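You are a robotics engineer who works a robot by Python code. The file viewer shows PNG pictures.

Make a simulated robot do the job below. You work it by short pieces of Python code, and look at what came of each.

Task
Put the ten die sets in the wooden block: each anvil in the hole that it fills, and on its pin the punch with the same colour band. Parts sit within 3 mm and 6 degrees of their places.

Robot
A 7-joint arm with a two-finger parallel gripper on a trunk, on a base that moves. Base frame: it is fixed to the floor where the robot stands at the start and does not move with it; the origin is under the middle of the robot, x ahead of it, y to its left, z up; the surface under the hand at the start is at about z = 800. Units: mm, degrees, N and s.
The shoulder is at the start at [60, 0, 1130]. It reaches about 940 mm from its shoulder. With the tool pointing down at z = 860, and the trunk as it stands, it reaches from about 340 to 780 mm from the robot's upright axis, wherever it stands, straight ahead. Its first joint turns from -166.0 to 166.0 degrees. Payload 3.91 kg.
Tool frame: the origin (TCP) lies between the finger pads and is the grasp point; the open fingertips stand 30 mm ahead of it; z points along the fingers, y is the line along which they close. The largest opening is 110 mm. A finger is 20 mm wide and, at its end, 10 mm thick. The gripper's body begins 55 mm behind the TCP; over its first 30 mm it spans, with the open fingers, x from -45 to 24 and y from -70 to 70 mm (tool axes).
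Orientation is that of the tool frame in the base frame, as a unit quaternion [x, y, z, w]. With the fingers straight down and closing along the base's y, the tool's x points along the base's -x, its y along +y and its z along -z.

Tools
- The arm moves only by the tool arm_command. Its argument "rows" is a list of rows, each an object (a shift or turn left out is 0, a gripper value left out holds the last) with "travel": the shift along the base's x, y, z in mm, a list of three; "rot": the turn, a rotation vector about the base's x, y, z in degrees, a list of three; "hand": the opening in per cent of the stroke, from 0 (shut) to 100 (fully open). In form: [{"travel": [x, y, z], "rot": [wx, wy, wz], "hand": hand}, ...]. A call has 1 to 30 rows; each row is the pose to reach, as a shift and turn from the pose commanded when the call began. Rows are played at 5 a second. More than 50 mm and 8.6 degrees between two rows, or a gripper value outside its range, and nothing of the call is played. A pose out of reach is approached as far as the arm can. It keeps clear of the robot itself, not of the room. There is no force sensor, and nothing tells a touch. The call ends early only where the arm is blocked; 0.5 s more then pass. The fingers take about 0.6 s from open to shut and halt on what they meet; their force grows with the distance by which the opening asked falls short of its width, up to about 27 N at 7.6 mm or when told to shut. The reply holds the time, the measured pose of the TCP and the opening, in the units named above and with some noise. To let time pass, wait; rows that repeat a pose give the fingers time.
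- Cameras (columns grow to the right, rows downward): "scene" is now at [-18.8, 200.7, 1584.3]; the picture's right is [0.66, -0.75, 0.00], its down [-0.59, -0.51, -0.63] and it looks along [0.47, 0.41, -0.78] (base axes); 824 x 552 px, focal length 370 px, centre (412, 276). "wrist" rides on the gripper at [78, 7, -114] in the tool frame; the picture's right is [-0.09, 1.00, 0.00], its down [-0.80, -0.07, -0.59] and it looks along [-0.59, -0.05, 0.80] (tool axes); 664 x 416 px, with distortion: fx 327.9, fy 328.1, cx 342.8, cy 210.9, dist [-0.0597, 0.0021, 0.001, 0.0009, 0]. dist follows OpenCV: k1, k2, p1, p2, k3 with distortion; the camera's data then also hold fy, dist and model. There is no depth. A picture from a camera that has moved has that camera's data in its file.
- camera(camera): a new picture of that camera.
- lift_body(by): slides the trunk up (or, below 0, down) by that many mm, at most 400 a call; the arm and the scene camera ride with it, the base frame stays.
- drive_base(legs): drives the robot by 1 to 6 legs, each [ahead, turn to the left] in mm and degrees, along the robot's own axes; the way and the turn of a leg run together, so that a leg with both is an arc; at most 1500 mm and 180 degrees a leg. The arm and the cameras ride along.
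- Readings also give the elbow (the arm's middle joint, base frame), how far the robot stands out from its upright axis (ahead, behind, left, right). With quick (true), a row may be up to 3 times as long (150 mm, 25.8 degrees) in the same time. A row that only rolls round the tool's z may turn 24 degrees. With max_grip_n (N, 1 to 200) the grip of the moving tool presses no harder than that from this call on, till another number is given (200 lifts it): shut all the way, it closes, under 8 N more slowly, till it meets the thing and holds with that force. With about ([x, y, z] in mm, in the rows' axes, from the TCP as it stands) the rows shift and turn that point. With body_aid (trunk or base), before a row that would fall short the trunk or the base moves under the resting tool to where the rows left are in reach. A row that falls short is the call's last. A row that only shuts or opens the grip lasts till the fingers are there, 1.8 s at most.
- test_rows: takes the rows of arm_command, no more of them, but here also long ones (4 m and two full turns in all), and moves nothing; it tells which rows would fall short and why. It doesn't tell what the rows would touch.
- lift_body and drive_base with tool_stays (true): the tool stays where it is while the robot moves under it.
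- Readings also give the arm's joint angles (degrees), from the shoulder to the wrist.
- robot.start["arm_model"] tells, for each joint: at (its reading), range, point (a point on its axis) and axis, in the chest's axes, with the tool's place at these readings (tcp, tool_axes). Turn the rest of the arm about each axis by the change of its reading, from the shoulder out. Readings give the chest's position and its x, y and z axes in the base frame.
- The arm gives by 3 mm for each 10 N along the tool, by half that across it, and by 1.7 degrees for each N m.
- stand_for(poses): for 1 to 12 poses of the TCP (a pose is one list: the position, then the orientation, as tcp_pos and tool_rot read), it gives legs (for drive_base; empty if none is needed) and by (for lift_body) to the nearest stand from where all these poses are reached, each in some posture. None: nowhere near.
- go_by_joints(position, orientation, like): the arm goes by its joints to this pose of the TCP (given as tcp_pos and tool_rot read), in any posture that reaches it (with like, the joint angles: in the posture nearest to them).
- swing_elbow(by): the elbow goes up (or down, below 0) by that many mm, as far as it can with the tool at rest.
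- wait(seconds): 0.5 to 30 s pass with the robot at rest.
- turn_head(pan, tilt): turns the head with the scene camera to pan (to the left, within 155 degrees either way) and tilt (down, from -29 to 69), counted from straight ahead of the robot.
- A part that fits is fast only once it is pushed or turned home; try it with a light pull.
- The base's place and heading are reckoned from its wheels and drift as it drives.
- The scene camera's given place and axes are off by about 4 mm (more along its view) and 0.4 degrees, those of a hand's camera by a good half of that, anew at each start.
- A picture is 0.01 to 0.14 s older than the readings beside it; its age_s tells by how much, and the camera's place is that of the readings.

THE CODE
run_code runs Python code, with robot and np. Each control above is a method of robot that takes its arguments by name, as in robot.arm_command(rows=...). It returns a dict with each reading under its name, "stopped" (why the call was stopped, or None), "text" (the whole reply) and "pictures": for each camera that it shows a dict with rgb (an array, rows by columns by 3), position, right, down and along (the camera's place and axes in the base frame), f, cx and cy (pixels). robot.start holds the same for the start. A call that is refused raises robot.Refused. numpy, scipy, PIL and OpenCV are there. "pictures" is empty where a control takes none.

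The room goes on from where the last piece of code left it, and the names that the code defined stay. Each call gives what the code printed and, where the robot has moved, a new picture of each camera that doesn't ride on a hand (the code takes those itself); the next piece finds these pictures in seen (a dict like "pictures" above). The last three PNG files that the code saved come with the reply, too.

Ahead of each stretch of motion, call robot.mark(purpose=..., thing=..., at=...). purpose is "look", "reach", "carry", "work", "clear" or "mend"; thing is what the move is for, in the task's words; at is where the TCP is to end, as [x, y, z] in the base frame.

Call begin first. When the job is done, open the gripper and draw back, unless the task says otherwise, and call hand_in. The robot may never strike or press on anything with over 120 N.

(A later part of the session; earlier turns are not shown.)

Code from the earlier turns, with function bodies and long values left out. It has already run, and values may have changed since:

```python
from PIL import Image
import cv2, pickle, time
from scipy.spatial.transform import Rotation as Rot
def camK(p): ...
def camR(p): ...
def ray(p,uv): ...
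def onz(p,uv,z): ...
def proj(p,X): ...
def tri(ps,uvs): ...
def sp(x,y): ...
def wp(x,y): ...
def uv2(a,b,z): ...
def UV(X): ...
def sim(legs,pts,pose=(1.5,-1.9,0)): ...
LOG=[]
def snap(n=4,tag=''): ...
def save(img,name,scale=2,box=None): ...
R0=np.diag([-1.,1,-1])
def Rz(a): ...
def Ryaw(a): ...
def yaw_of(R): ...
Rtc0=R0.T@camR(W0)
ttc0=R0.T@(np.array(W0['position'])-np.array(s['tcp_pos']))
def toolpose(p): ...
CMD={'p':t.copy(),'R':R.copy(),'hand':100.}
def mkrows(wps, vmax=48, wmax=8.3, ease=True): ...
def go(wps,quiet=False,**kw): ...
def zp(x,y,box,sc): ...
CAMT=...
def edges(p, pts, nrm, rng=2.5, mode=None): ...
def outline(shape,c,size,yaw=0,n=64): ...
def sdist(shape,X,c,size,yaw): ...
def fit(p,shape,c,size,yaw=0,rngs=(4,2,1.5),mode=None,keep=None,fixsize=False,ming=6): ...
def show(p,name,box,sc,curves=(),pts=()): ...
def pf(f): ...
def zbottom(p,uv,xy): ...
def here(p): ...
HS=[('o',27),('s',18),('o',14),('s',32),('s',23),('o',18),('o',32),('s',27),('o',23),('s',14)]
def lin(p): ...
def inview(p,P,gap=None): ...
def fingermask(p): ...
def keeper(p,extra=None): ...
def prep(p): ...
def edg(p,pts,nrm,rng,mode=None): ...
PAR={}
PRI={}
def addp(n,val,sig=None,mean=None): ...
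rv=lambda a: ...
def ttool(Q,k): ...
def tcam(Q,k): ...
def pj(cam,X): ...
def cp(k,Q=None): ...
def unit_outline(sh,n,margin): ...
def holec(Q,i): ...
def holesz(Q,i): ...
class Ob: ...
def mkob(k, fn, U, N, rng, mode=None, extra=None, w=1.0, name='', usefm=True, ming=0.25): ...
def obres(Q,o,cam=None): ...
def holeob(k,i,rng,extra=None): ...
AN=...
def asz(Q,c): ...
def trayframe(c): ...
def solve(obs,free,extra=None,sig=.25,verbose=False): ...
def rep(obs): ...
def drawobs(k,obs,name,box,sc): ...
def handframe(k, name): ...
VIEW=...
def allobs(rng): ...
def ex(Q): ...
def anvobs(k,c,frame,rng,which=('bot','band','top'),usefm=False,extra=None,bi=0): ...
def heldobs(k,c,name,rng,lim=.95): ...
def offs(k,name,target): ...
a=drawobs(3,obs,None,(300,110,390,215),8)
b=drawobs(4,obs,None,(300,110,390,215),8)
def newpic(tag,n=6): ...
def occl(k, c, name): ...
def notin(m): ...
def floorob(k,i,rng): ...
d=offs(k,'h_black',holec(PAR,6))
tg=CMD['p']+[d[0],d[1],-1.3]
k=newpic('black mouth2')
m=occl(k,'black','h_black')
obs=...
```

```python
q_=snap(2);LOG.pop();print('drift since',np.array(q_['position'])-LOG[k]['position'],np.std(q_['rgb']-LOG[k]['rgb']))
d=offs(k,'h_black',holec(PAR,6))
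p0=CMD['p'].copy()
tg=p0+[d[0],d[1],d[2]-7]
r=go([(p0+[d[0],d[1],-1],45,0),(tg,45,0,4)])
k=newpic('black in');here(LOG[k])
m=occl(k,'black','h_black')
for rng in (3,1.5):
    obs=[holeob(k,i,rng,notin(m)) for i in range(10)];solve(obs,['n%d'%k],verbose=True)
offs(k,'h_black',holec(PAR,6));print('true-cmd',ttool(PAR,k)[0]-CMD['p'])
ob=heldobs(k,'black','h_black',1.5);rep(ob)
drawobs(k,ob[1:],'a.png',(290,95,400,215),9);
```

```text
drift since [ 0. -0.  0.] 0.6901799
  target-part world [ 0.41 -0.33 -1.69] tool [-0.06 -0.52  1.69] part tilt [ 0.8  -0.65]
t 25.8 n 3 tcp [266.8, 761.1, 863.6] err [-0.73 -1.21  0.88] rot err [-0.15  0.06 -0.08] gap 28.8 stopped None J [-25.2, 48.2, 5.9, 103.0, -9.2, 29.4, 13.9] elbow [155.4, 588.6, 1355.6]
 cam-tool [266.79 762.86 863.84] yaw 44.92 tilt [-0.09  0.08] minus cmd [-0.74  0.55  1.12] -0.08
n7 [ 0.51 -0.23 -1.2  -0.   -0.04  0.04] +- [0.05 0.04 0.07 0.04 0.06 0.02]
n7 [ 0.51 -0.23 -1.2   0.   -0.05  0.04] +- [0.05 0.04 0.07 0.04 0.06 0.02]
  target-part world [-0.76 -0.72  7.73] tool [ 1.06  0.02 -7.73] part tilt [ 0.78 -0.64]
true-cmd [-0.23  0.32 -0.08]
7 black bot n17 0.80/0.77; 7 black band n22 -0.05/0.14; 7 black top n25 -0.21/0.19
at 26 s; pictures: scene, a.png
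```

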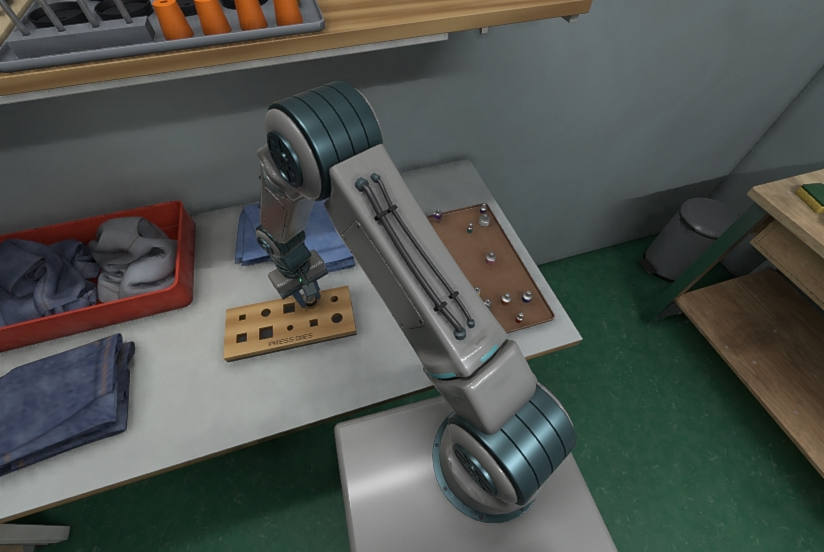

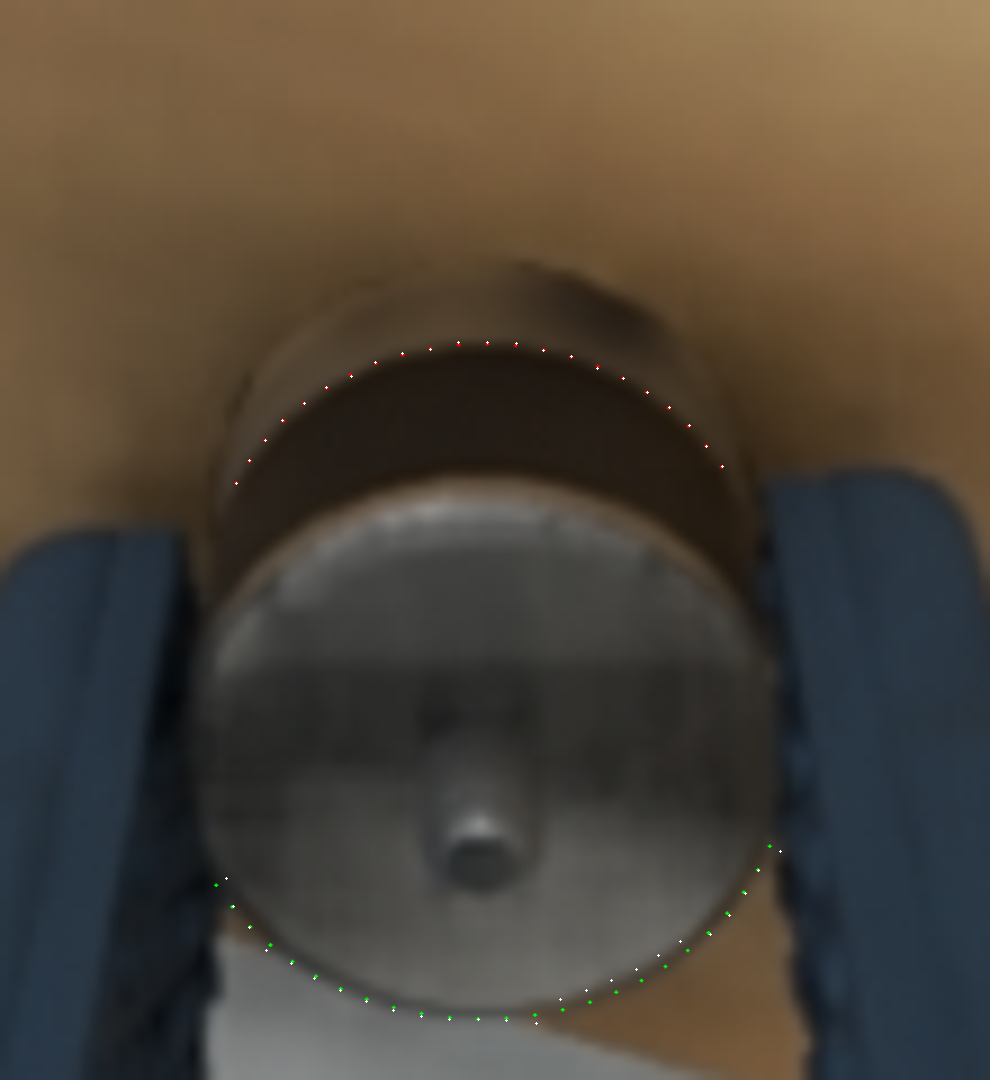

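```python
p0=CMD['p'].copy()
tg=p0+[-.4,-.4,-8.0]
r=go([(tg,45,0,4.1)])
robot.mark(purpose='clear',thing='black anvil',at=[float(x) for x in tg+[0,0,45]])
r=go([(tg,45,39)])
k=newpic('black released');here(LOG[k])
m=occl(k,'black','h_black')
for rng in (3,1.5):
    obs=[holeob(k,i,rng,notin(m)) for i in range(10)];solve(obs,['n%d'%k])
offs(k,'h_black',holec(PAR,6));print('true-cmd',ttool(PAR,k)[0]-CMD['p'])
def seatframe(c): return lambda Q:(Q['s_'+c][:3],Rz(Q['s_'+c][3]))
addp('s_black',[*(holec(PAR,6)-[0,0,15.6]),0],[1,1,2,.01])
for rng in (2,1.5):
    ob=anvobs(k,'black',seatframe('black'),rng,which=('band','top'),bi=1);solve(ob,['s_black'])
rep(ob);print(PAR['s_black'][:3]-holec(PAR,6))
drawobs(k,ob,'a.png',(280,95,410,215),8);
g=PAR['a_green']
robot.mark(purpose='reach',thing='green anvil',at=[float(g[0]),float(g[1]),852.])
hv=np.array([g[0],g[1],895.])
r=go([(tg+[0,0,14],45,39,14),(tg+[0,0,42],45,39),(tg+[12,-25,62],42,40),(hv+[-10,18,18],20,42),(hv,g[2],42,14)])
k=newpic('green hover');here(LOG[k]);save(LOG[k]['rgb'],'w.png')
```

```text
t 26.7 n 2 tcp [266.7, 760.5, 855.5] err [-0.43 -1.41  0.78] rot err [-0.11 -0.04 -0.08] gap 28.8 stopped None J [-25.4, 49.0, 5.7, 103.0, -9.3, 28.5, 14.0] elbow [159.4, 592.8, 1348.3]
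t 27.3 n 1 tcp [266.6, 760.7, 855.4] err [-0.53 -1.21  0.68] rot err [-0.11 -0.04 -0.08] gap 38.8 stopped None J [-25.4, 49.0, 5.7, 103.0, -9.3, 28.5, 14.0] elbow [159.4, 592.8, 1348.3]
 cam-tool [266.21 761.8  854.2 ] yaw 45.09 tilt [-0.06  0.04] minus cmd [-0.91 -0.1  -0.51] 0.09
  target-part world [-0.27 -0.17 15.78] tool [  0.32   0.07 -15.78] part tilt [ 0.82 -0.66]
true-cmd [-0.33  0.13 -0.13]
8 black band n22 -0.07/0.24; 8 black top n34 -0.01/0.74
[ -0.65  -0.73 -14.97]
t 29.8 n 10 tcp [411.4, 520.2, 894.8] err [ 0.25 -1.92 -0.2 ] rot err [0.08 0.24 0.37] gap 41.8 stopped None J [5.4, 42.5, 3.2, 108.0, -4.2, 29.8, 3.4] elbow [223.4, 441.3, 1386.1]
 cam-tool [411.98 522.35 894.37] yaw 18.90 tilt [-0.03  0.24] minus cmd [ 0.83  0.23 -0.63] 0.38
at 30 s; pictures: scene, a.png, w.png
```

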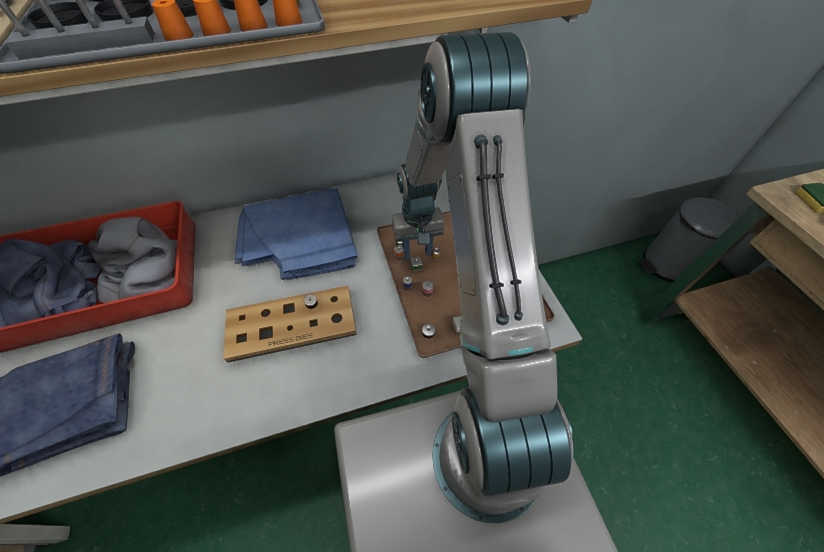

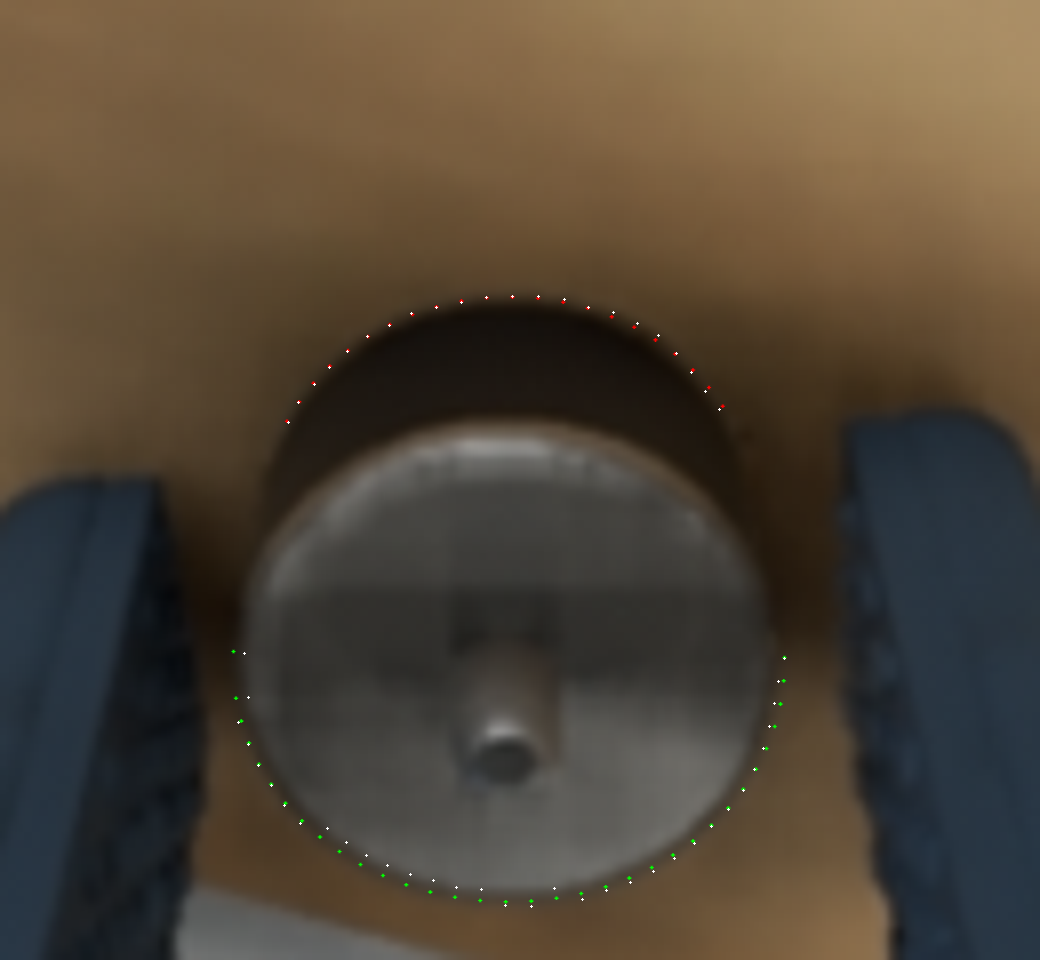

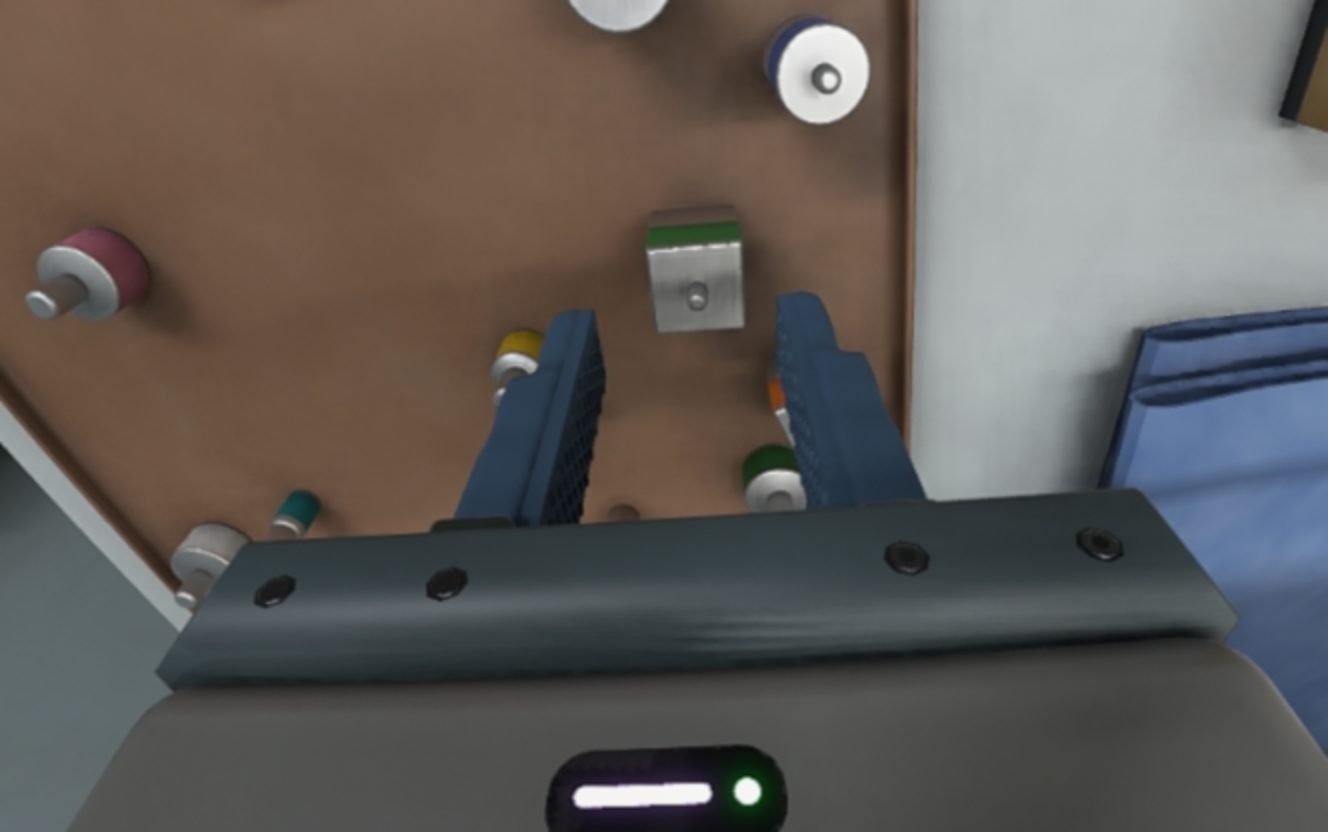

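```python
TOOLCAM=lambda: (lambda he:{**CAMT,'position':ttc0+he[:3],**dict(zip(('right','down','along'),(rv(he[3:])@Rtc0).T))})(PAR['he'])
for z in (28,30): print(onz(TOOLCAM(),[zp(*q,(250,70),7) for q in((222,603),(1080,537),(272,835),(1072,780))],z).ravel())
FC=np.array([1.0,-.6])
ONTRAY=['white','teal','yellow','pink','blue','green','orange']
def visible(k,c):
    a=pj(tcam(PAR,k),np.r_[PAR['a_'+c][:2],820])[0];return 0<a[0]<664 and -10<a[1]<260
def locate(k,c,rngs=(4,2,1.3)):
    # pose of picture k from known anvils, and the target's own pose
    for rng in rngs:
        obs=[o for cc in ONTRAY if visible(k,cc) for o in anvobs(k,cc,trayframe(cc),rng,usefm=(cc not in('blue','teal')))]
        old=PRI['a_'+c];PRI['a_'+c]=(old[0],old[1])
        solve(obs,['n%d'%k,'a_'+c],sig=.5 if rng>3 else .25)
    rep(obs);print(' n',PAR['n%d'%k],'a',PAR['a_'+c],'true-cmd',ttool(PAR,k)[0]-CMD['p']);return obs
for c in ONTRAY: PRI['a_'+c]=(PAR['a_'+c].copy(),np.array([.6,.6,2]))
obs=locate(k,'green')
drawobs(k,obs,'a.png',(280,0,450,180),6)
def grasp(k,c,xy,yaw,z,opening,tag):
    t,R=ttool(PAR,k);off=.6*(t-CMD['p'])
    tg=np.r_[np.array(xy)-(Ryaw(yaw)@np.r_[FC,0])[:2],z]-off
    robot.mark(purpose='reach',thing=tag,at=[float(x) for x in tg])
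    r=go([(tg+[0,0,min(22,CMD['p'][2]-tg[2]-4)],yaw,opening,30),(tg+[0,0,5],yaw,opening,18),(tg,yaw,opening,6),(tg,yaw,0)])
    kk=newpic(tag+' grasp',4);here(LOG[kk]);return kk
g=PAR['a_green']
k=grasp(k,'green',g[:2],g[2],851.5,39,'green anvil')
save(LOG[k]['rgb'],'w.png')
```

```text
[ 10.51 -29.62  28.    10.4   28.32  28.    -8.2  -29.61  28.    -8.49  28.13  28.  ]
[  9.54 -30.13  30.     9.44  28.64  30.    -9.43 -30.12  30.    -9.72  28.45  30.  ]
9 blue bot n11 -0.31/0.37; 9 blue band n13 -0.16/0.17; 9 blue top n36 -0.10/0.07; 9 green bot n16 -0.03/0.17; 9 green band n16 0.01/0.11; 9 green top n48 0.02/0.16; 9 orange top n5 0.16/0.05
 n [ 0.19 -1.62 -0.81 -0.   -0.08 -0.02] a [411.11 522.31  18.7 ] true-cmd [ 1.02 -1.39 -1.44]
t 31.3 n 4 tcp [410.3, 521.2, 853.6] err [-0.96 -2.84  1.24] rot err [-0.04  0.23 -0.17] gap 25.3 stopped None J [4.6, 47.6, 2.5, 107.3, -4.4, 25.4, 4.1] elbow [243.1, 456.6, 1359.8]
 cam-tool [411.73 523.2  853.29] yaw 18.59 tilt [0.05 0.17] minus cmd [ 0.47 -0.84  0.93] -0.11
at 31 s; pictures: scene, a.png, w.png
```

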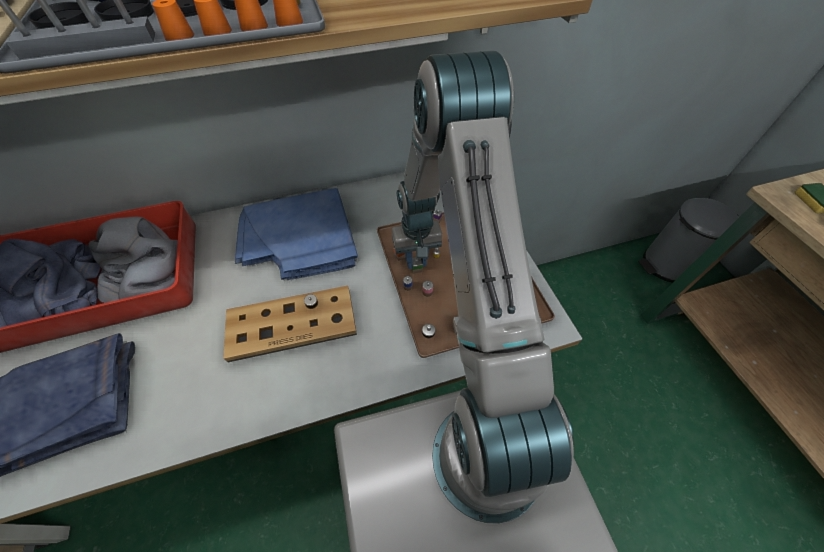

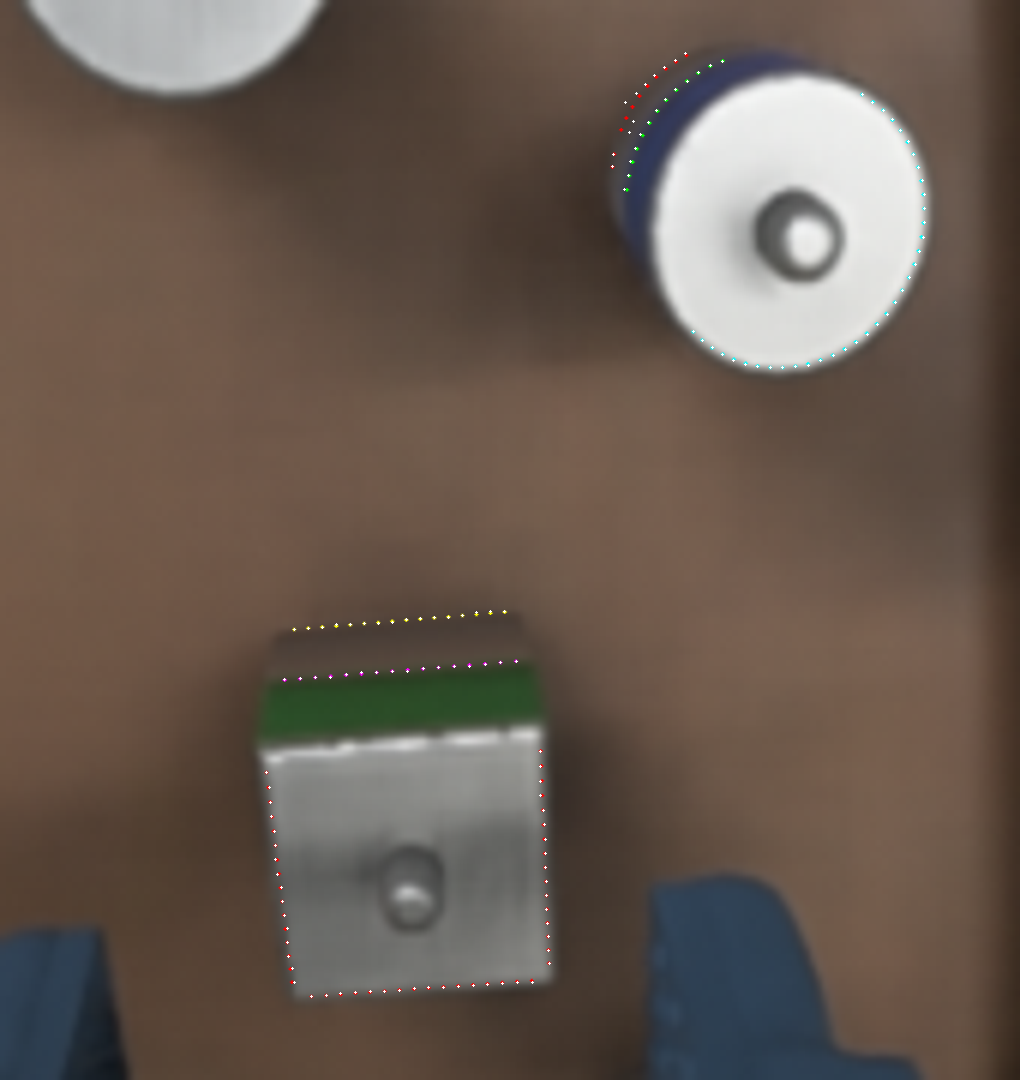

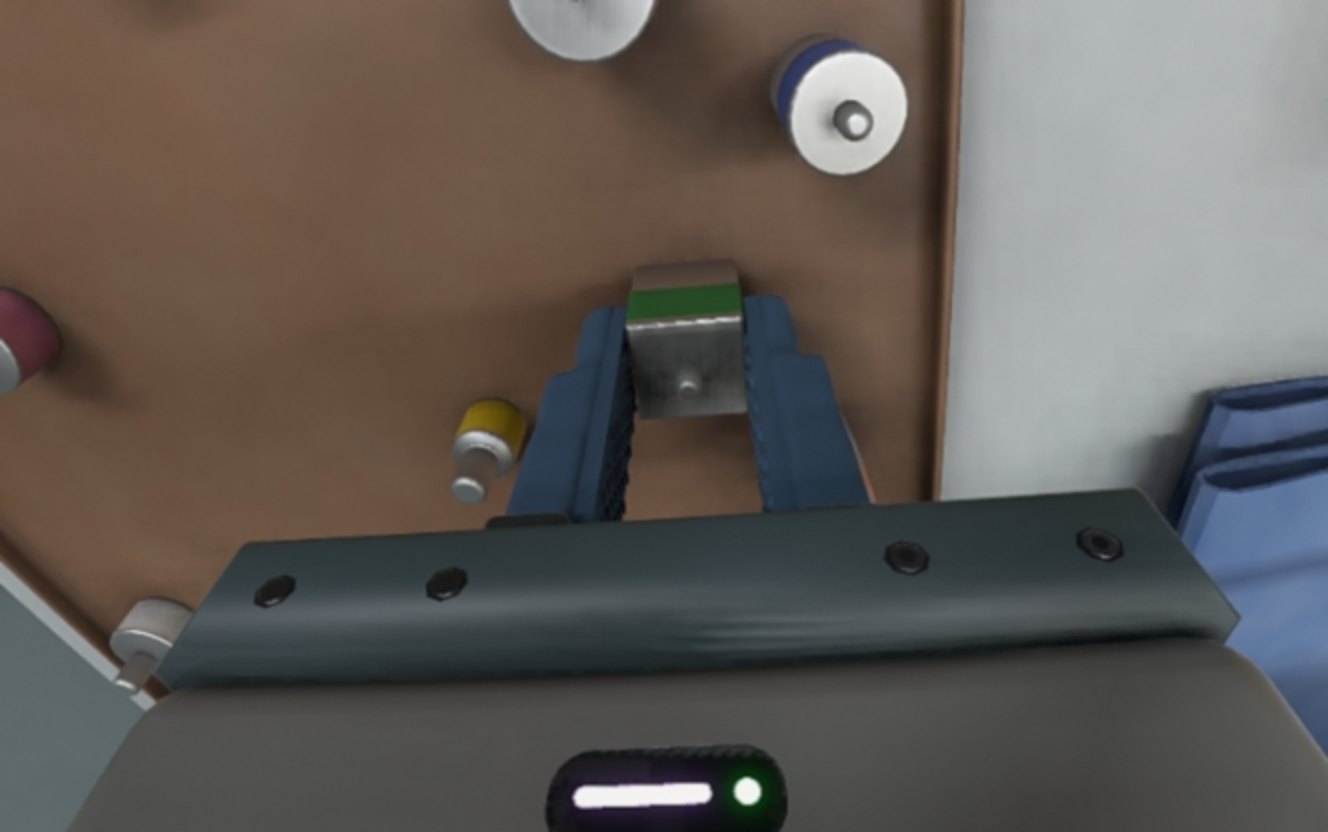

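```python
FC=np.array([.7,-.68])
def sideobs(k,frame,sh,sizefn,z0,z1,rng,name,n=10,w=.7):
    p=prep(LOG[k]);cam=tcam(PAR,k);o,R=frame(PAR);cl=(cam[0]-o)@R;s_=sizefn(PAR);out=[]
    if sh=='o':
        a0=np.arctan2(cl[1],cl[0]);da=np.arccos(s_/2/np.hypot(*cl[:2]));cs=[.5*np.array([np.cos(a),np.sin(a)]) for a in(a0-da,a0+da)]
    else:
        C=np.array([[.5,.5],[.5,-.5],[-.5,.5],[-.5,-.5]]);dv=C*s_-cl[:2];ang=np.arctan2(dv[:,0]*cl[1]-dv[:,1]*cl[0],-dv@cl[:2]);cs=[C[ang.argmin()],C[ang.argmax()]]
    for c2 in cs:
        U=np.c_[np.tile(c2,(n,1)),np.linspace(z0,z1,n)]
        def fn(Q,U):
            o,R=frame(Q);s_=sizefn(Q);return o+(U*[s_,s_,1])@R.T
        a=pj(cam,fn(PAR,U));tg=a[-1]-a[0];nn=np.array([tg[1],-tg[0]])/np.linalg.norm(tg)
        nn*=np.sign(nn@(a[0]-pj(cam,fn(PAR,U[:1]*[0,0,1]))[0]))
        ai=np.clip(np.round(a).astype(int),0,[663,415]);ok=(a[:,1]>3)&(a[:,1]<245)&(a[:,0]>3)&(a[:,0]<660)
        if ok.sum()<3: continue
        N=np.tile(nn,(ok.sum(),1));e,g=edg(p,a[ok],N,rng);m=g>.25
        if m.sum()<3: continue
        ob=Ob();ob.k=k;ob.fn=fn;ob.U=U[ok][m];ob.e=e[m];ob.n=N[m];ob.w=w*np.clip(g[m]/1.2,.2,1);ob.name=name+' side';out.append(ob)
    return out
def heldall(k,c,rng):
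    nm='h_'+c
    return heldobs(k,c,nm,rng)+sideobs(k,handframe(k,nm),AN[c][0],lambda Q:asz(Q,c),2,14,rng,c)
PAR['bev'][3]=-.1
def after_grasp(k,c):
    ONTRAY.remove(c)
    t,R=ttool(PAR,k)
    addp('h_'+c,[FC[0],FC[1],CMD['p'][2]-PAR['tray'][0],0,0,0],[3,.2,3,.01 if AN[c][0]=='o' else .5,.3,.5])
    zc=CMD['p'][2]
    for rng in (4,2,1.3):
        obs=[o for cc in ONTRAY if visible(k,cc) for o in anvobs(k,cc,trayframe(cc),rng,usefm=(cc not in('blue','teal')))]+heldall(k,c,rng)
        SD=solve(obs,['n%d'%k,'h_'+c],lambda Q:[(handframe(k,'h_'+c)(Q)[0][2]-Q['tray'][0])/.1,(ttool(Q,k)[0][2]-zc)/.6],sig=.5 if rng>3 else .25)
    rep(obs);print(' n',PAR['n%d'%k],'held',PAR['h_'+c],'+-',SD['h_'+c],'true-cmd',ttool(PAR,k)[0]-CMD['p'])
    m,sg=PRI['h_'+c];m=m.copy();sg=sg.copy();m[2]=PAR['h_'+c][2];sg[2]=.35;PRI['h_'+c]=(m,sg)
    return obs
obs=after_grasp(k,'green');drawobs(k,obs,'a.png',(290,110,400,220),8)
DEST={'pink':0,'purple':1,'red':2,'white':3,'orange':4,'yellow':5,'black':6,'green':7,'blue':8,'teal':9}
FILLED=['black']
def smooth(pts,yaws,gaps,steps):
    return [(p,y,g,s_) for p,y,g,s_ in zip(pts,yaws,gaps,steps)]
def arcpath(p0,y0,g0,p1,y1,g1,zc,lift=14,final=(16,5)):
    # up, over at height zc, down: one rounded path with the turn and the opening spread over it
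    p0=np.array(p0,float);p1=np.array(p1,float);d=p1[:2]-p0[:2];L=np.linalg.norm(d);e=d/L
    a=min(30,L*.25);b=min(24,L*.25)
    W=[(p0+[0,0,lift],y0,g0,48)]
    z1=max(zc-8,p0[2]+lift+5)
    W.append((np.r_[p0[:2]+e*2,z1],y0,g0,36))
    fa=a/L;fb=1-b/L
    W.append((np.r_[p0[:2]+e*a,z1+10],y0+(y1-y0)*fa*.8,g0+(g1-g0)*fa,48))
    z2=max(zc-6,p1[2]+final[0]+4)
    W.append((np.r_[p1[:2]-e*b,z2+8],y0+(y1-y0)*(1-(1-fb)*.6),g1,48))
    W.append((np.r_[p1[:2]-e*2,z2-3],y1,g1,48))
    if z2-3-p1[2]>final[0]: W.append((p1+[0,0,final[1]],y1,g1,30))
    W.append((p1,y1,g1,20))
    return W
def blockpic(tag,c):
    k=newpic(tag);here(LOG[k]);m=occl(k,c,'h_'+c)
    for cc in FILLED:
        U,_=unit_outline(AN[cc][0],32,0);s_=asz(PAR,cc);o=holec(PAR,DEST[cc]);Rb=Rz(PAR['blk'][3])
        X=np.r_[o+(U*s_)@Rb.T,o+(U*s_+[0,0,19])@Rb.T,[o+[0,0,28]]];mm=np.zeros((416,664),np.uint8)
        cv2.fillConvexPoly(mm,cv2.convexHull(np.round(pj(tcam(PAR,k),X)).astype(np.int32)),1);m|=cv2.dilate(mm,np.ones((9,9),np.uint8))>0
    LOG[k]['occ']=m
    for rng in (4,2,1.3):
        obs=[holeob(k,i,rng,notin(m)) for i in range(10) if i not in [DEST[x] for x in FILLED]]+blockedges(k,rng,notin(m));solve(obs,['n%d'%k],sig=.5 if rng>3 else .25)
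    rep(obs);print(' n',PAR['n%d'%k],'true-cmd',ttool(PAR,k)[0]-CMD['p']);return k,obs
addp('bed',[72,62,142,142],5)
def blockedges(k,rng,extra):
    out=[]
    for j,(nx,ny) in enumerate([(-1,0),(1,0),(0,-1),(0,1)]):
        N=np.tile([nx,ny,0.],(50,1));f=np.linspace(-1,1,50)
        U=np.c_[f*0,f*135,f*0] if nx else np.c_[f*60-5,f*0,f*0]
        def fn(Q,U,j=j,nn=np.array([nx,ny,0.])): return Q['blk'][:3]+(U+nn*Q['bed'][j])@Rz(Q['blk'][3]).T
        out.append(mkob(k,fn,U,N,rng,None,lambda a,X,Nw,d:extra(a,X,Nw,d)&(np.sum(Nw*d,1)<-.02),w=.7,name='edge%d'%j))
    return [o for o in out if o is not None]
print((onz(cp(4),[wp(374,256),wp(398,5),wp(1080,2),wp(1150,487)],PAR['blk'][2])-PAR['blk'][:3])@Rz(PAR['blk'][3]))
print((onz(cp(0),[wp(491,371),wp(531,519),wp(934,500),wp(910,350)],PAR['blk'][2])-PAR['blk'][:3])@Rz(PAR['blk'][3]))
```

```text
10 blue bot n15 -0.08/0.13; 10 blue band n16 -0.18/0.14; 10 blue top n36 -0.14/0.10; 10 green bot n16 0.00/0.09; 10 green band n16 0.15/0.11; 10 green top n16 0.85/0.15; 10 green side n10 0.31/0.22; 10 green side n10 0.40/0.24
 n [-1.27 -0.77 -0.83  0.03 -0.08  0.03] held [-0.7  -0.64 49.05 -0.1   0.01 -0.21] +- [0.16 0.13 0.29 0.35 0.28 0.33] true-cmd [-0.8  -1.61  0.11]
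[[  58.65 -145.35    0.  ]
 [ -11.   -145.74    0.  ]
 [ -69.4    12.88    0.  ]
 [  53.14  145.71    0.  ]]
[[ -69.38 -144.14    0.  ]
 [  57.68 -145.27    0.  ]
 [  57.43  146.33    0.  ]
 [ -68.04  111.96    0.  ]]
at 31 s; pictures: a.png
```

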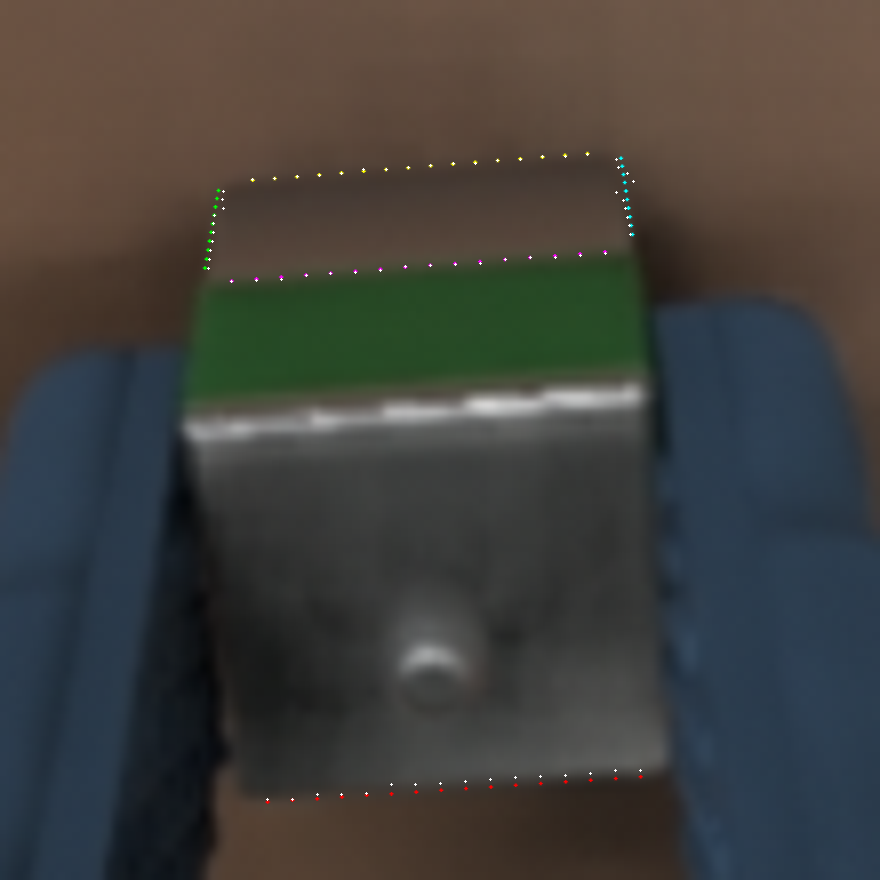

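```python
addp('bed',[69.3,58,145.6,145.6],2)
def carry(c,yaw,above=4.5,zc=912,bias=(0,0,0)):
    h=PAR['h_'+c];T=holec(PAR,DEST[c]);tg=T+[0,0,above]-Ryaw(yaw)@h[:3]+np.array(bias)
    robot.mark(purpose='carry',thing=c+' anvil',at=[float(x) for x in tg-[0,0,above+15.6]])
    go(arcpath(CMD['p'],yaw_of(CMD['R']),0,tg,yaw,0,zc))
    return mouth(c)
def mouth(c,name='a.png'):
    k,obs=blockpic(c+' mouth',c)
    for rng in (2.5,1.3):
        ob=heldall(k,c,rng);SD=solve(ob,['h_'+c])
    rep(ob);print(' held',PAR['h_'+c],'+-',SD['h_'+c]);d=offs(k,'h_'+c,holec(PAR,DEST[c]))
    o,R=handframe(k,'h_'+c)(PAR);dy=(PAR['blk'][3]-yaw_of(R@R0)+45)%90-45;print('  yaw off %.2f'%dy)
    U,_=unit_outline(AN[c][0],60,0)
    show(cp(k),name,(290,100,400,220),8,[holec(PAR,DEST[c])+(U*holesz(PAR,DEST[c]))@Rz(PAR['blk'][3]).T,np.concatenate([o.fn(PAR,o.U) for o in ob])],np.concatenate([o.e for o in ob]))
    save(LOG[k]['rgb'],'w.png');return k,d,dy
k,d,dy=carry('green',PAR['blk'][3]+.1)
```

```text
t 34.4 n 13 tcp [244.4, 809.0, 877.6] err [-0.91 -1.38  0.76] rot err [0.09 0.13 0.11] gap 25.3 stopped None J [-33.9, 48.6, 1.2, 97.9, -1.3, 33.5, 36.9] elbow [124.4, 620.7, 1354.3]
 cam-tool [243.95 809.81 876.26] yaw 20.49 tilt [0.15 0.23] minus cmd [-1.37 -0.57 -0.58] 0.10
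11 hole0 n40 0.15/0.26; 11 hole1 n40 0.02/0.15; 11 hole2 n40 0.01/0.10; 11 hole3 n29 -0.02/0.17; 11 hole4 n30 -0.07/0.11; 11 hole5 n40 0.13/0.20; 11 hole8 n40 0.10/0.16; 11 hole9 n40 -0.03/0.11; 11 edge1 n12 -1.24/0.08; 11 edge2 n49 -0.35/0.11; 11 edge3 n37 -0.78/0.15
 n [ 0.38  0.32 -0.04  0.04 -0.05 -0.01] true-cmd [-0.99 -0.26 -0.62]
11 green bot n16 0.03/0.09; 11 green band n16 -0.01/0.15; 11 green top n16 0.06/0.13; 11 green side n10 0.35/0.19; 11 green side n10 0.37/0.20
 held [-1.04 -0.64 49.37 -0.07  0.02 -0.51] +- [0.14 0.12 0.27 0.32 0.28 0.3 ]
  target-part world [ 0.83 -0.02 -3.55] tool [-0.77 -0.33  3.55] part tilt [ 0.39 -0.29]
  yaw off -0.12
at 34 s; pictures: scene, a.png, w.png
```

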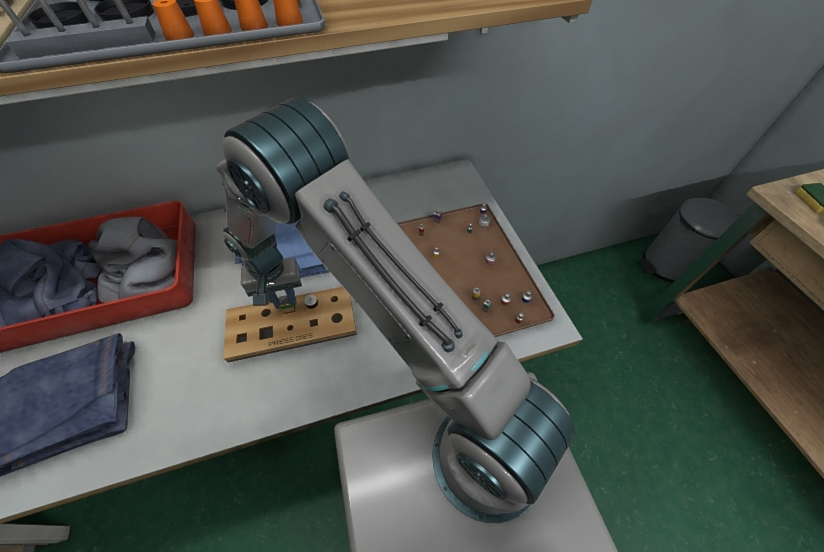

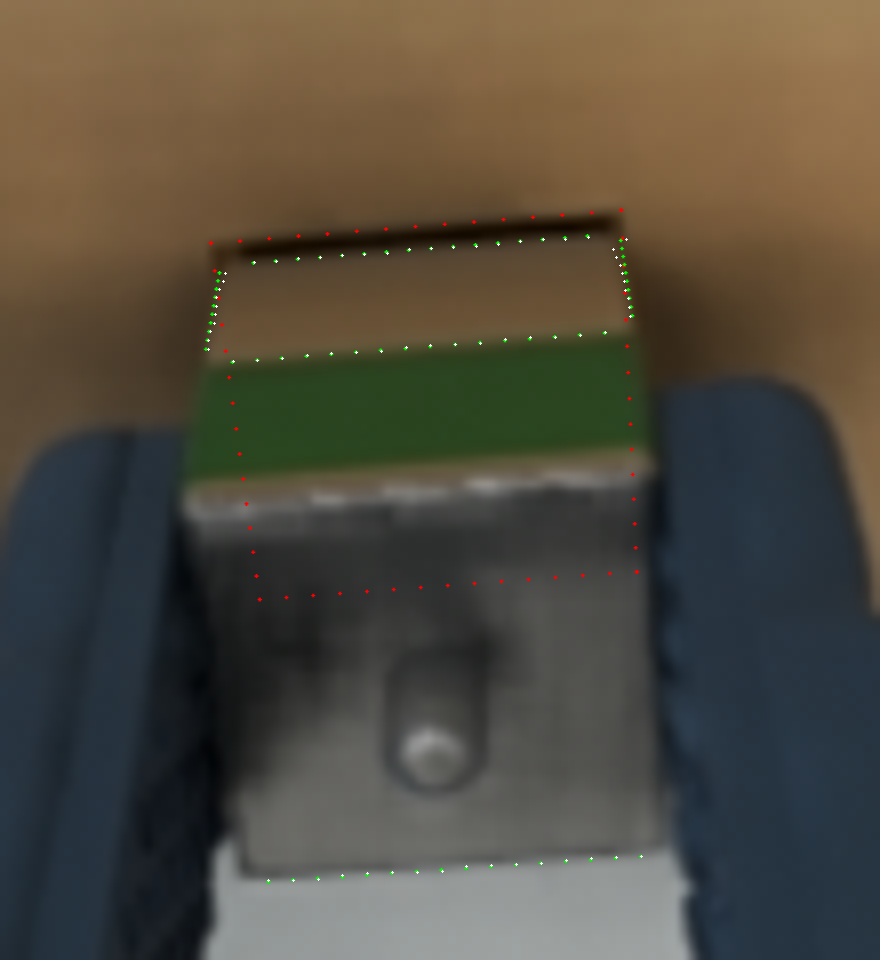

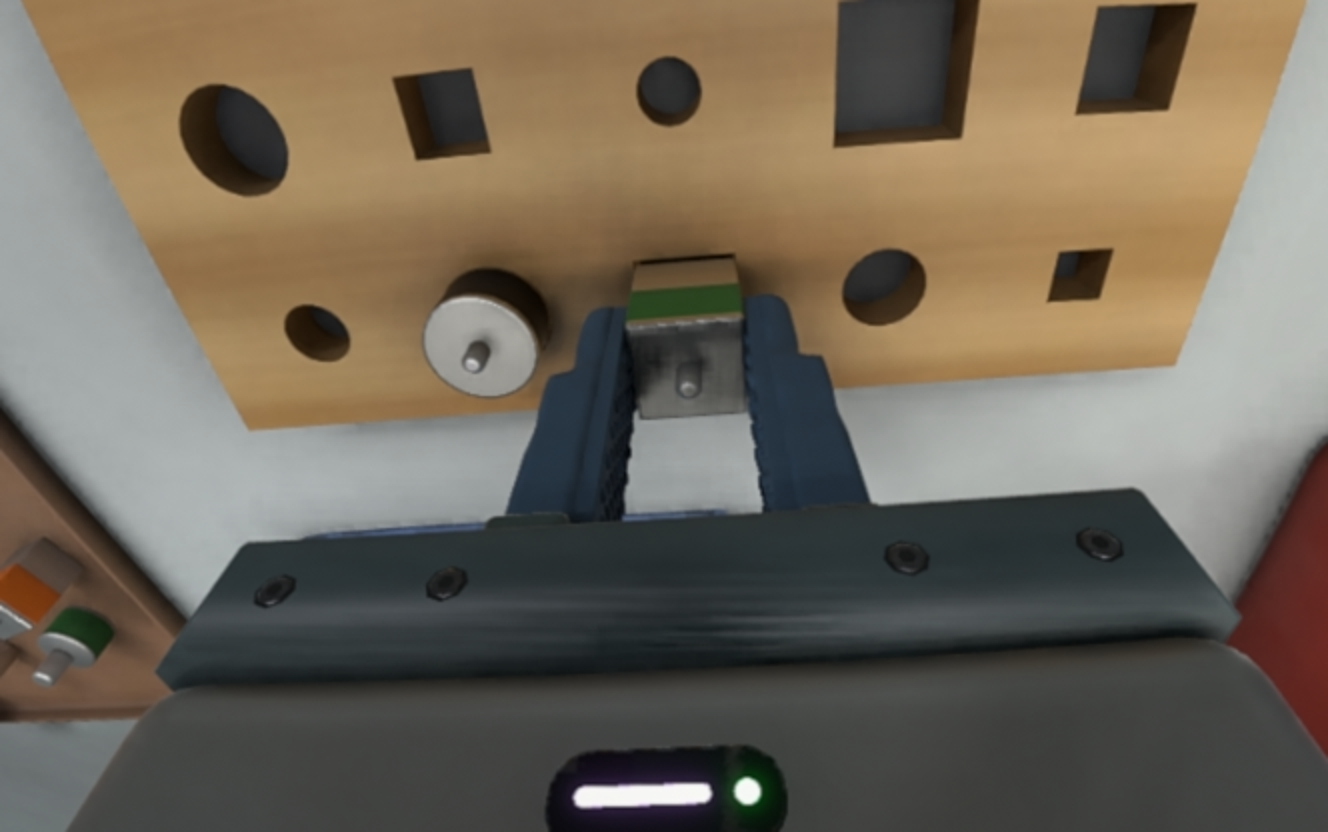

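```python
for kk in (4,5,6,7): LOG[kk]['occ']=occl(kk,'black','h_black')
LOG[0]['occ']=np.zeros((416,664),bool);LOG[1]['occ']=LOG[0]['occ']
def blockobs(kk,rng,filled):
    m=LOG[kk]['occ'];return [holeob(kk,i,rng,notin(m)) for i in range(10) if i not in filled]+blockedges(kk,rng,notin(m))
for rng in (2.5,1.3):
    obs=blockobs(0,rng,[])+blockobs(4,rng,[])+blockobs(7,rng,[])+blockobs(11,rng,[6])
    solve(obs,['bed','clr','n0','n4','n7','n11'],verbose=rng<2)
rep([o for o in obs if o is not None and (o.k==11 or 'edge' in o.name)])
d=offs(11,'h_green',holec(PAR,7))
# seated black anvil from a second side
for rng in (2.5,1.3):
    ob=anvobs(11,'black',seatframe('black'),rng,which=('top',))+anvobs(8,'black',seatframe('black'),rng,which=('top',),bi=1)+sideobs(11,seatframe('black'),'o',lambda Q:30.,19,30,rng,'black');solve(ob,['s_black'])
rep(ob);print(PAR['s_black'][:3]-holec(PAR,6))
def insert(c,d,dy,gain=.8,depth=15.6):
    p0=CMD['p'].copy();yaw=yaw_of(CMD['R'])+(dy if AN[c][0]=='s' else 0);xy=p0+[gain*d[0],gain*d[1],0]
    tg=xy+[0,0,d[2]-depth]
    go([(xy+[0,0,min(0,d[2]+1.5)],yaw,0),(xy+[0,0,d[2]-3],yaw,0,2.5),(tg,yaw,0,6.5)])
    k,obs=blockpic(c+' in',c);d=offs(k,'h_'+c,holec(PAR,DEST[c]))
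    ob=[o for o in heldobs(k,c,'h_'+c,1.5) if 'bot' not in o.name];rep(ob)
    drawobs(k,ob,'a.png',(290,100,400,220),8);return k,d
k,d=insert('green',d,dy)
```

```text
bed [ 68.73  59.09 146.03 146.11] +- [0.06 0.06 0.05 0.07]
clr [1.29] +- [0.02]
n0 [-0.16 -0.02  0.07 -0.04 -0.01  0.07] +- [0.28 0.3  0.26 0.05 0.06 0.04]
n4 [ 0.3  -0.13 -0.23  0.01 -0.    0.01] +- [0.08 0.05 0.08 0.03 0.06 0.02]
n7 [ 0.51 -0.23 -1.21  0.   -0.05  0.04] +- [0.05 0.03 0.06 0.03 0.05 0.02]
n11 [ 0.33  0.35  0.08  0.01 -0.07 -0.01] +- [0.05 0.04 0.04 0.03 0.05 0.01]
0 edge2 n50 -0.01/0.16; 0 edge3 n22 -0.04/0.23; 4 edge0 n15 0.01/0.10; 4 edge1 n29 -0.01/0.18; 4 edge2 n27 -0.02/0.21; 4 edge3 n31 0.01/0.07; 7 edge0 n9 0.00/0.13; 7 edge1 n17 -0.01/0.11; 7 edge2 n28 -0.01/0.12; 7 edge3 n5 -0.00/0.03; 11 hole0 n40 0.11/0.11; 11 hole1 n40 -0.06/0.08; 11 hole2 n40 -0.01/0.11; 11 hole3 n29 -0.03/0.12; 11 hole4 n30 -0.06/0.11; 11 hole5 n40 0.10/0.14; 11 hole8 n40 0.08/0.11; 11 hole9 n40 -0.03/0.11; 11 edge1 n33 -0.02/0.18; 11 edge2 n49 0.01/0.10; 11 edge3 n38 0.02/0.15
  target-part world [ 0.86 -0.03 -3.67] tool [-0.8  -0.34  3.67] part tilt [ 0.35 -0.31]
11 black top n33 -0.09/0.15; 8 black top n32 0.18/0.36; 11 black side n7 -0.75/0.48; 11 black side n10 -0.22/0.20
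[  0.56  -0.58 -16.89]
t 35.7 n 5 tcp [246.6, 808.4, 858.2] err [ 0.6  -1.96  0.64] rot err [0.21 0.15 0.23] gap 25.3 stopped None J [-33.7, 50.8, 1.2, 97.4, -1.3, 31.7, 36.6] elbow [127.1, 623.1, 1339.9]
 cam-tool [245.76 808.96 859.23] yaw 20.48 tilt [0.33 0.22] minus cmd [-0.24 -1.4   1.67] 0.21
12 hole0 n40 0.14/0.13; 12 hole1 n40 -0.07/0.10; 12 hole2 n40 0.03/0.12; 12 hole3 n28 -0.05/0.11; 12 hole4 n30 -0.04/0.12; 12 hole5 n40 0.07/0.12; 12 hole8 n40 0.07/0.10; 12 hole9 n40 -0.04/0.08; 12 edge1 n38 0.00/0.16; 12 edge2 n40 0.01/0.12; 12 edge3 n26 0.05/0.14
 n [ 0.21  1.01 -1.2  -0.07 -0.08 -0.01] true-cmd [-0.03 -0.39  0.46]
  target-part world [-0.84  0.06 14.63] tool [  0.78   0.43 -14.63] part tilt [ 0.46 -0.32]
12 green band n16 -0.04/0.12; 12 green top n16 1.23/0.23
at 36 s; pictures: scene, a.png
```

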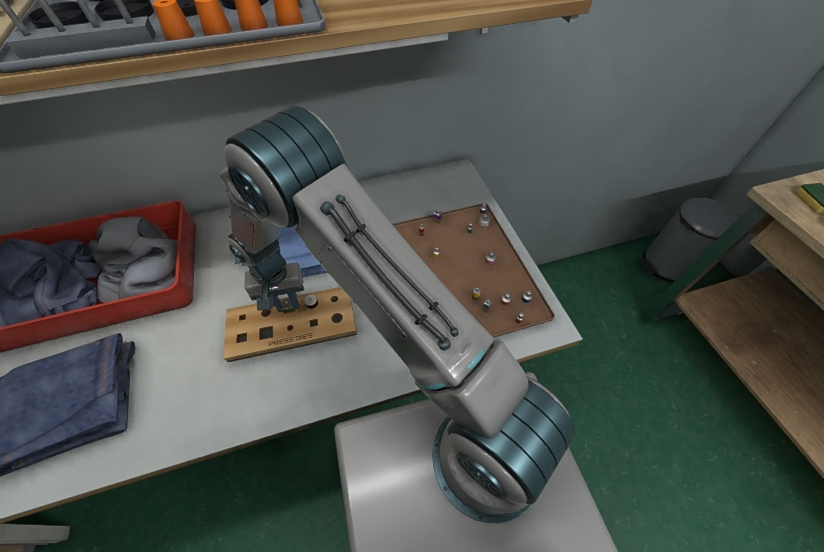

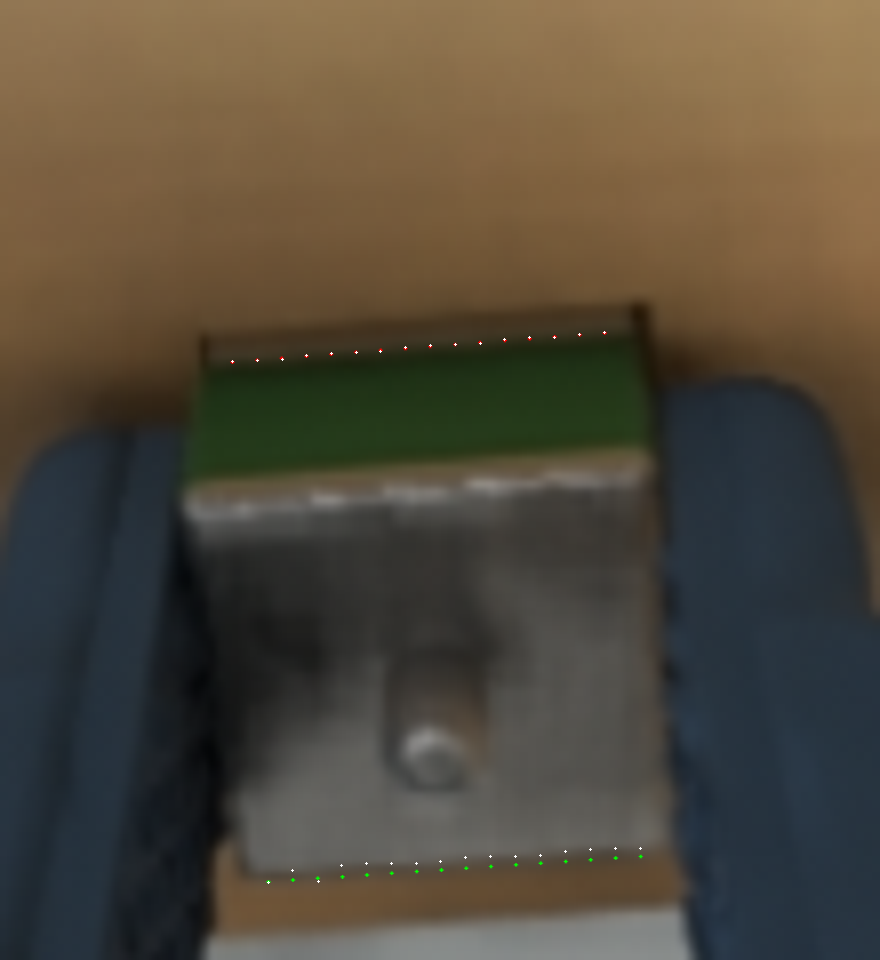

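```python
BIAS=np.array([-.2,-.1,.1])
def release(c,d,depth=16.1,open_by=7):
    dz=float(np.clip(d[2]-depth,-2.5,0));p=CMD['p']+[.3*d[0],.3*d[1],dz];yaw=yaw_of(CMD['R'])
    W=[(p,yaw,0)] if dz<-.6 else []
    if not W: p=CMD['p'].copy()
    FILLED.append(c);return W+[(p,yaw,asz(PAR,c)+open_by)],p,yaw,asz(PAR,c)+open_by
def hover(xy,yaw,gap,thing,W=None,p=None,y0=None,g0=None,z=890,zc=900,done=None):
    hv=np.r_[np.array(xy)-(Ryaw(yaw)@np.r_[FC,0])[:2],z]
    if W:
        robot.mark(purpose='clear',thing=done,at=[float(x) for x in p+[0,0,35]]);go(W,quiet=True)
    robot.mark(purpose='reach',thing=thing,at=[float(hv[0]),float(hv[1]),852.])
    go(arcpath(CMD['p'],yaw_of(CMD['R']),CMD['hand']*1.1,hv,yaw,gap,zc,final=(30,5)))
    k=newpic(thing+' hover',4);here(LOG[k]);save(LOG[k]['rgb'],'w.png');return k
S3=seen['scene'];save(S3['rgb'],'s.png',7,(390,190,560,340))
W,p,y0,g0=release('green',d)
k=hover(PAR['a_blue'][:2],35,36,'blue anvil',W,p,done='green anvil')
obs=locate(k,'blue')
```

```text
t 39.2 n 11 tcp [349.6, 535.1, 890.5] err [-1.68 -3.17  0.5 ] rot err [ 0.03 -0.11  0.28] gap 36.0 stopped None J [2.5, 38.6, 5.1, 118.7, -8.5, 22.8, -4.4] elbow [199.2, 452.0, 1403.1]
 cam-tool [349.63 535.49 889.95] yaw 35.27 tilt [ 0.09 -0.08] minus cmd [-1.65 -2.78 -0.05] 0.27
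13 pink bot n19 -0.04/0.16; 13 pink band n20 0.12/0.20; 13 pink top n35 0.01/0.15; 13 blue bot n24 0.19/0.29; 13 blue band n24 -0.05/0.13; 13 blue top n34 -0.05/0.09; 13 orange bot n16 -0.18/0.10; 13 orange band n16 0.19/0.21
 n [ 0.45  1.42  0.35  0.04 -0.03  0.01] a [351.07 537.35  -0.01] true-cmd [-1.2  -1.36  0.3 ]
at 39 s; pictures: scene, s.png, w.png
```

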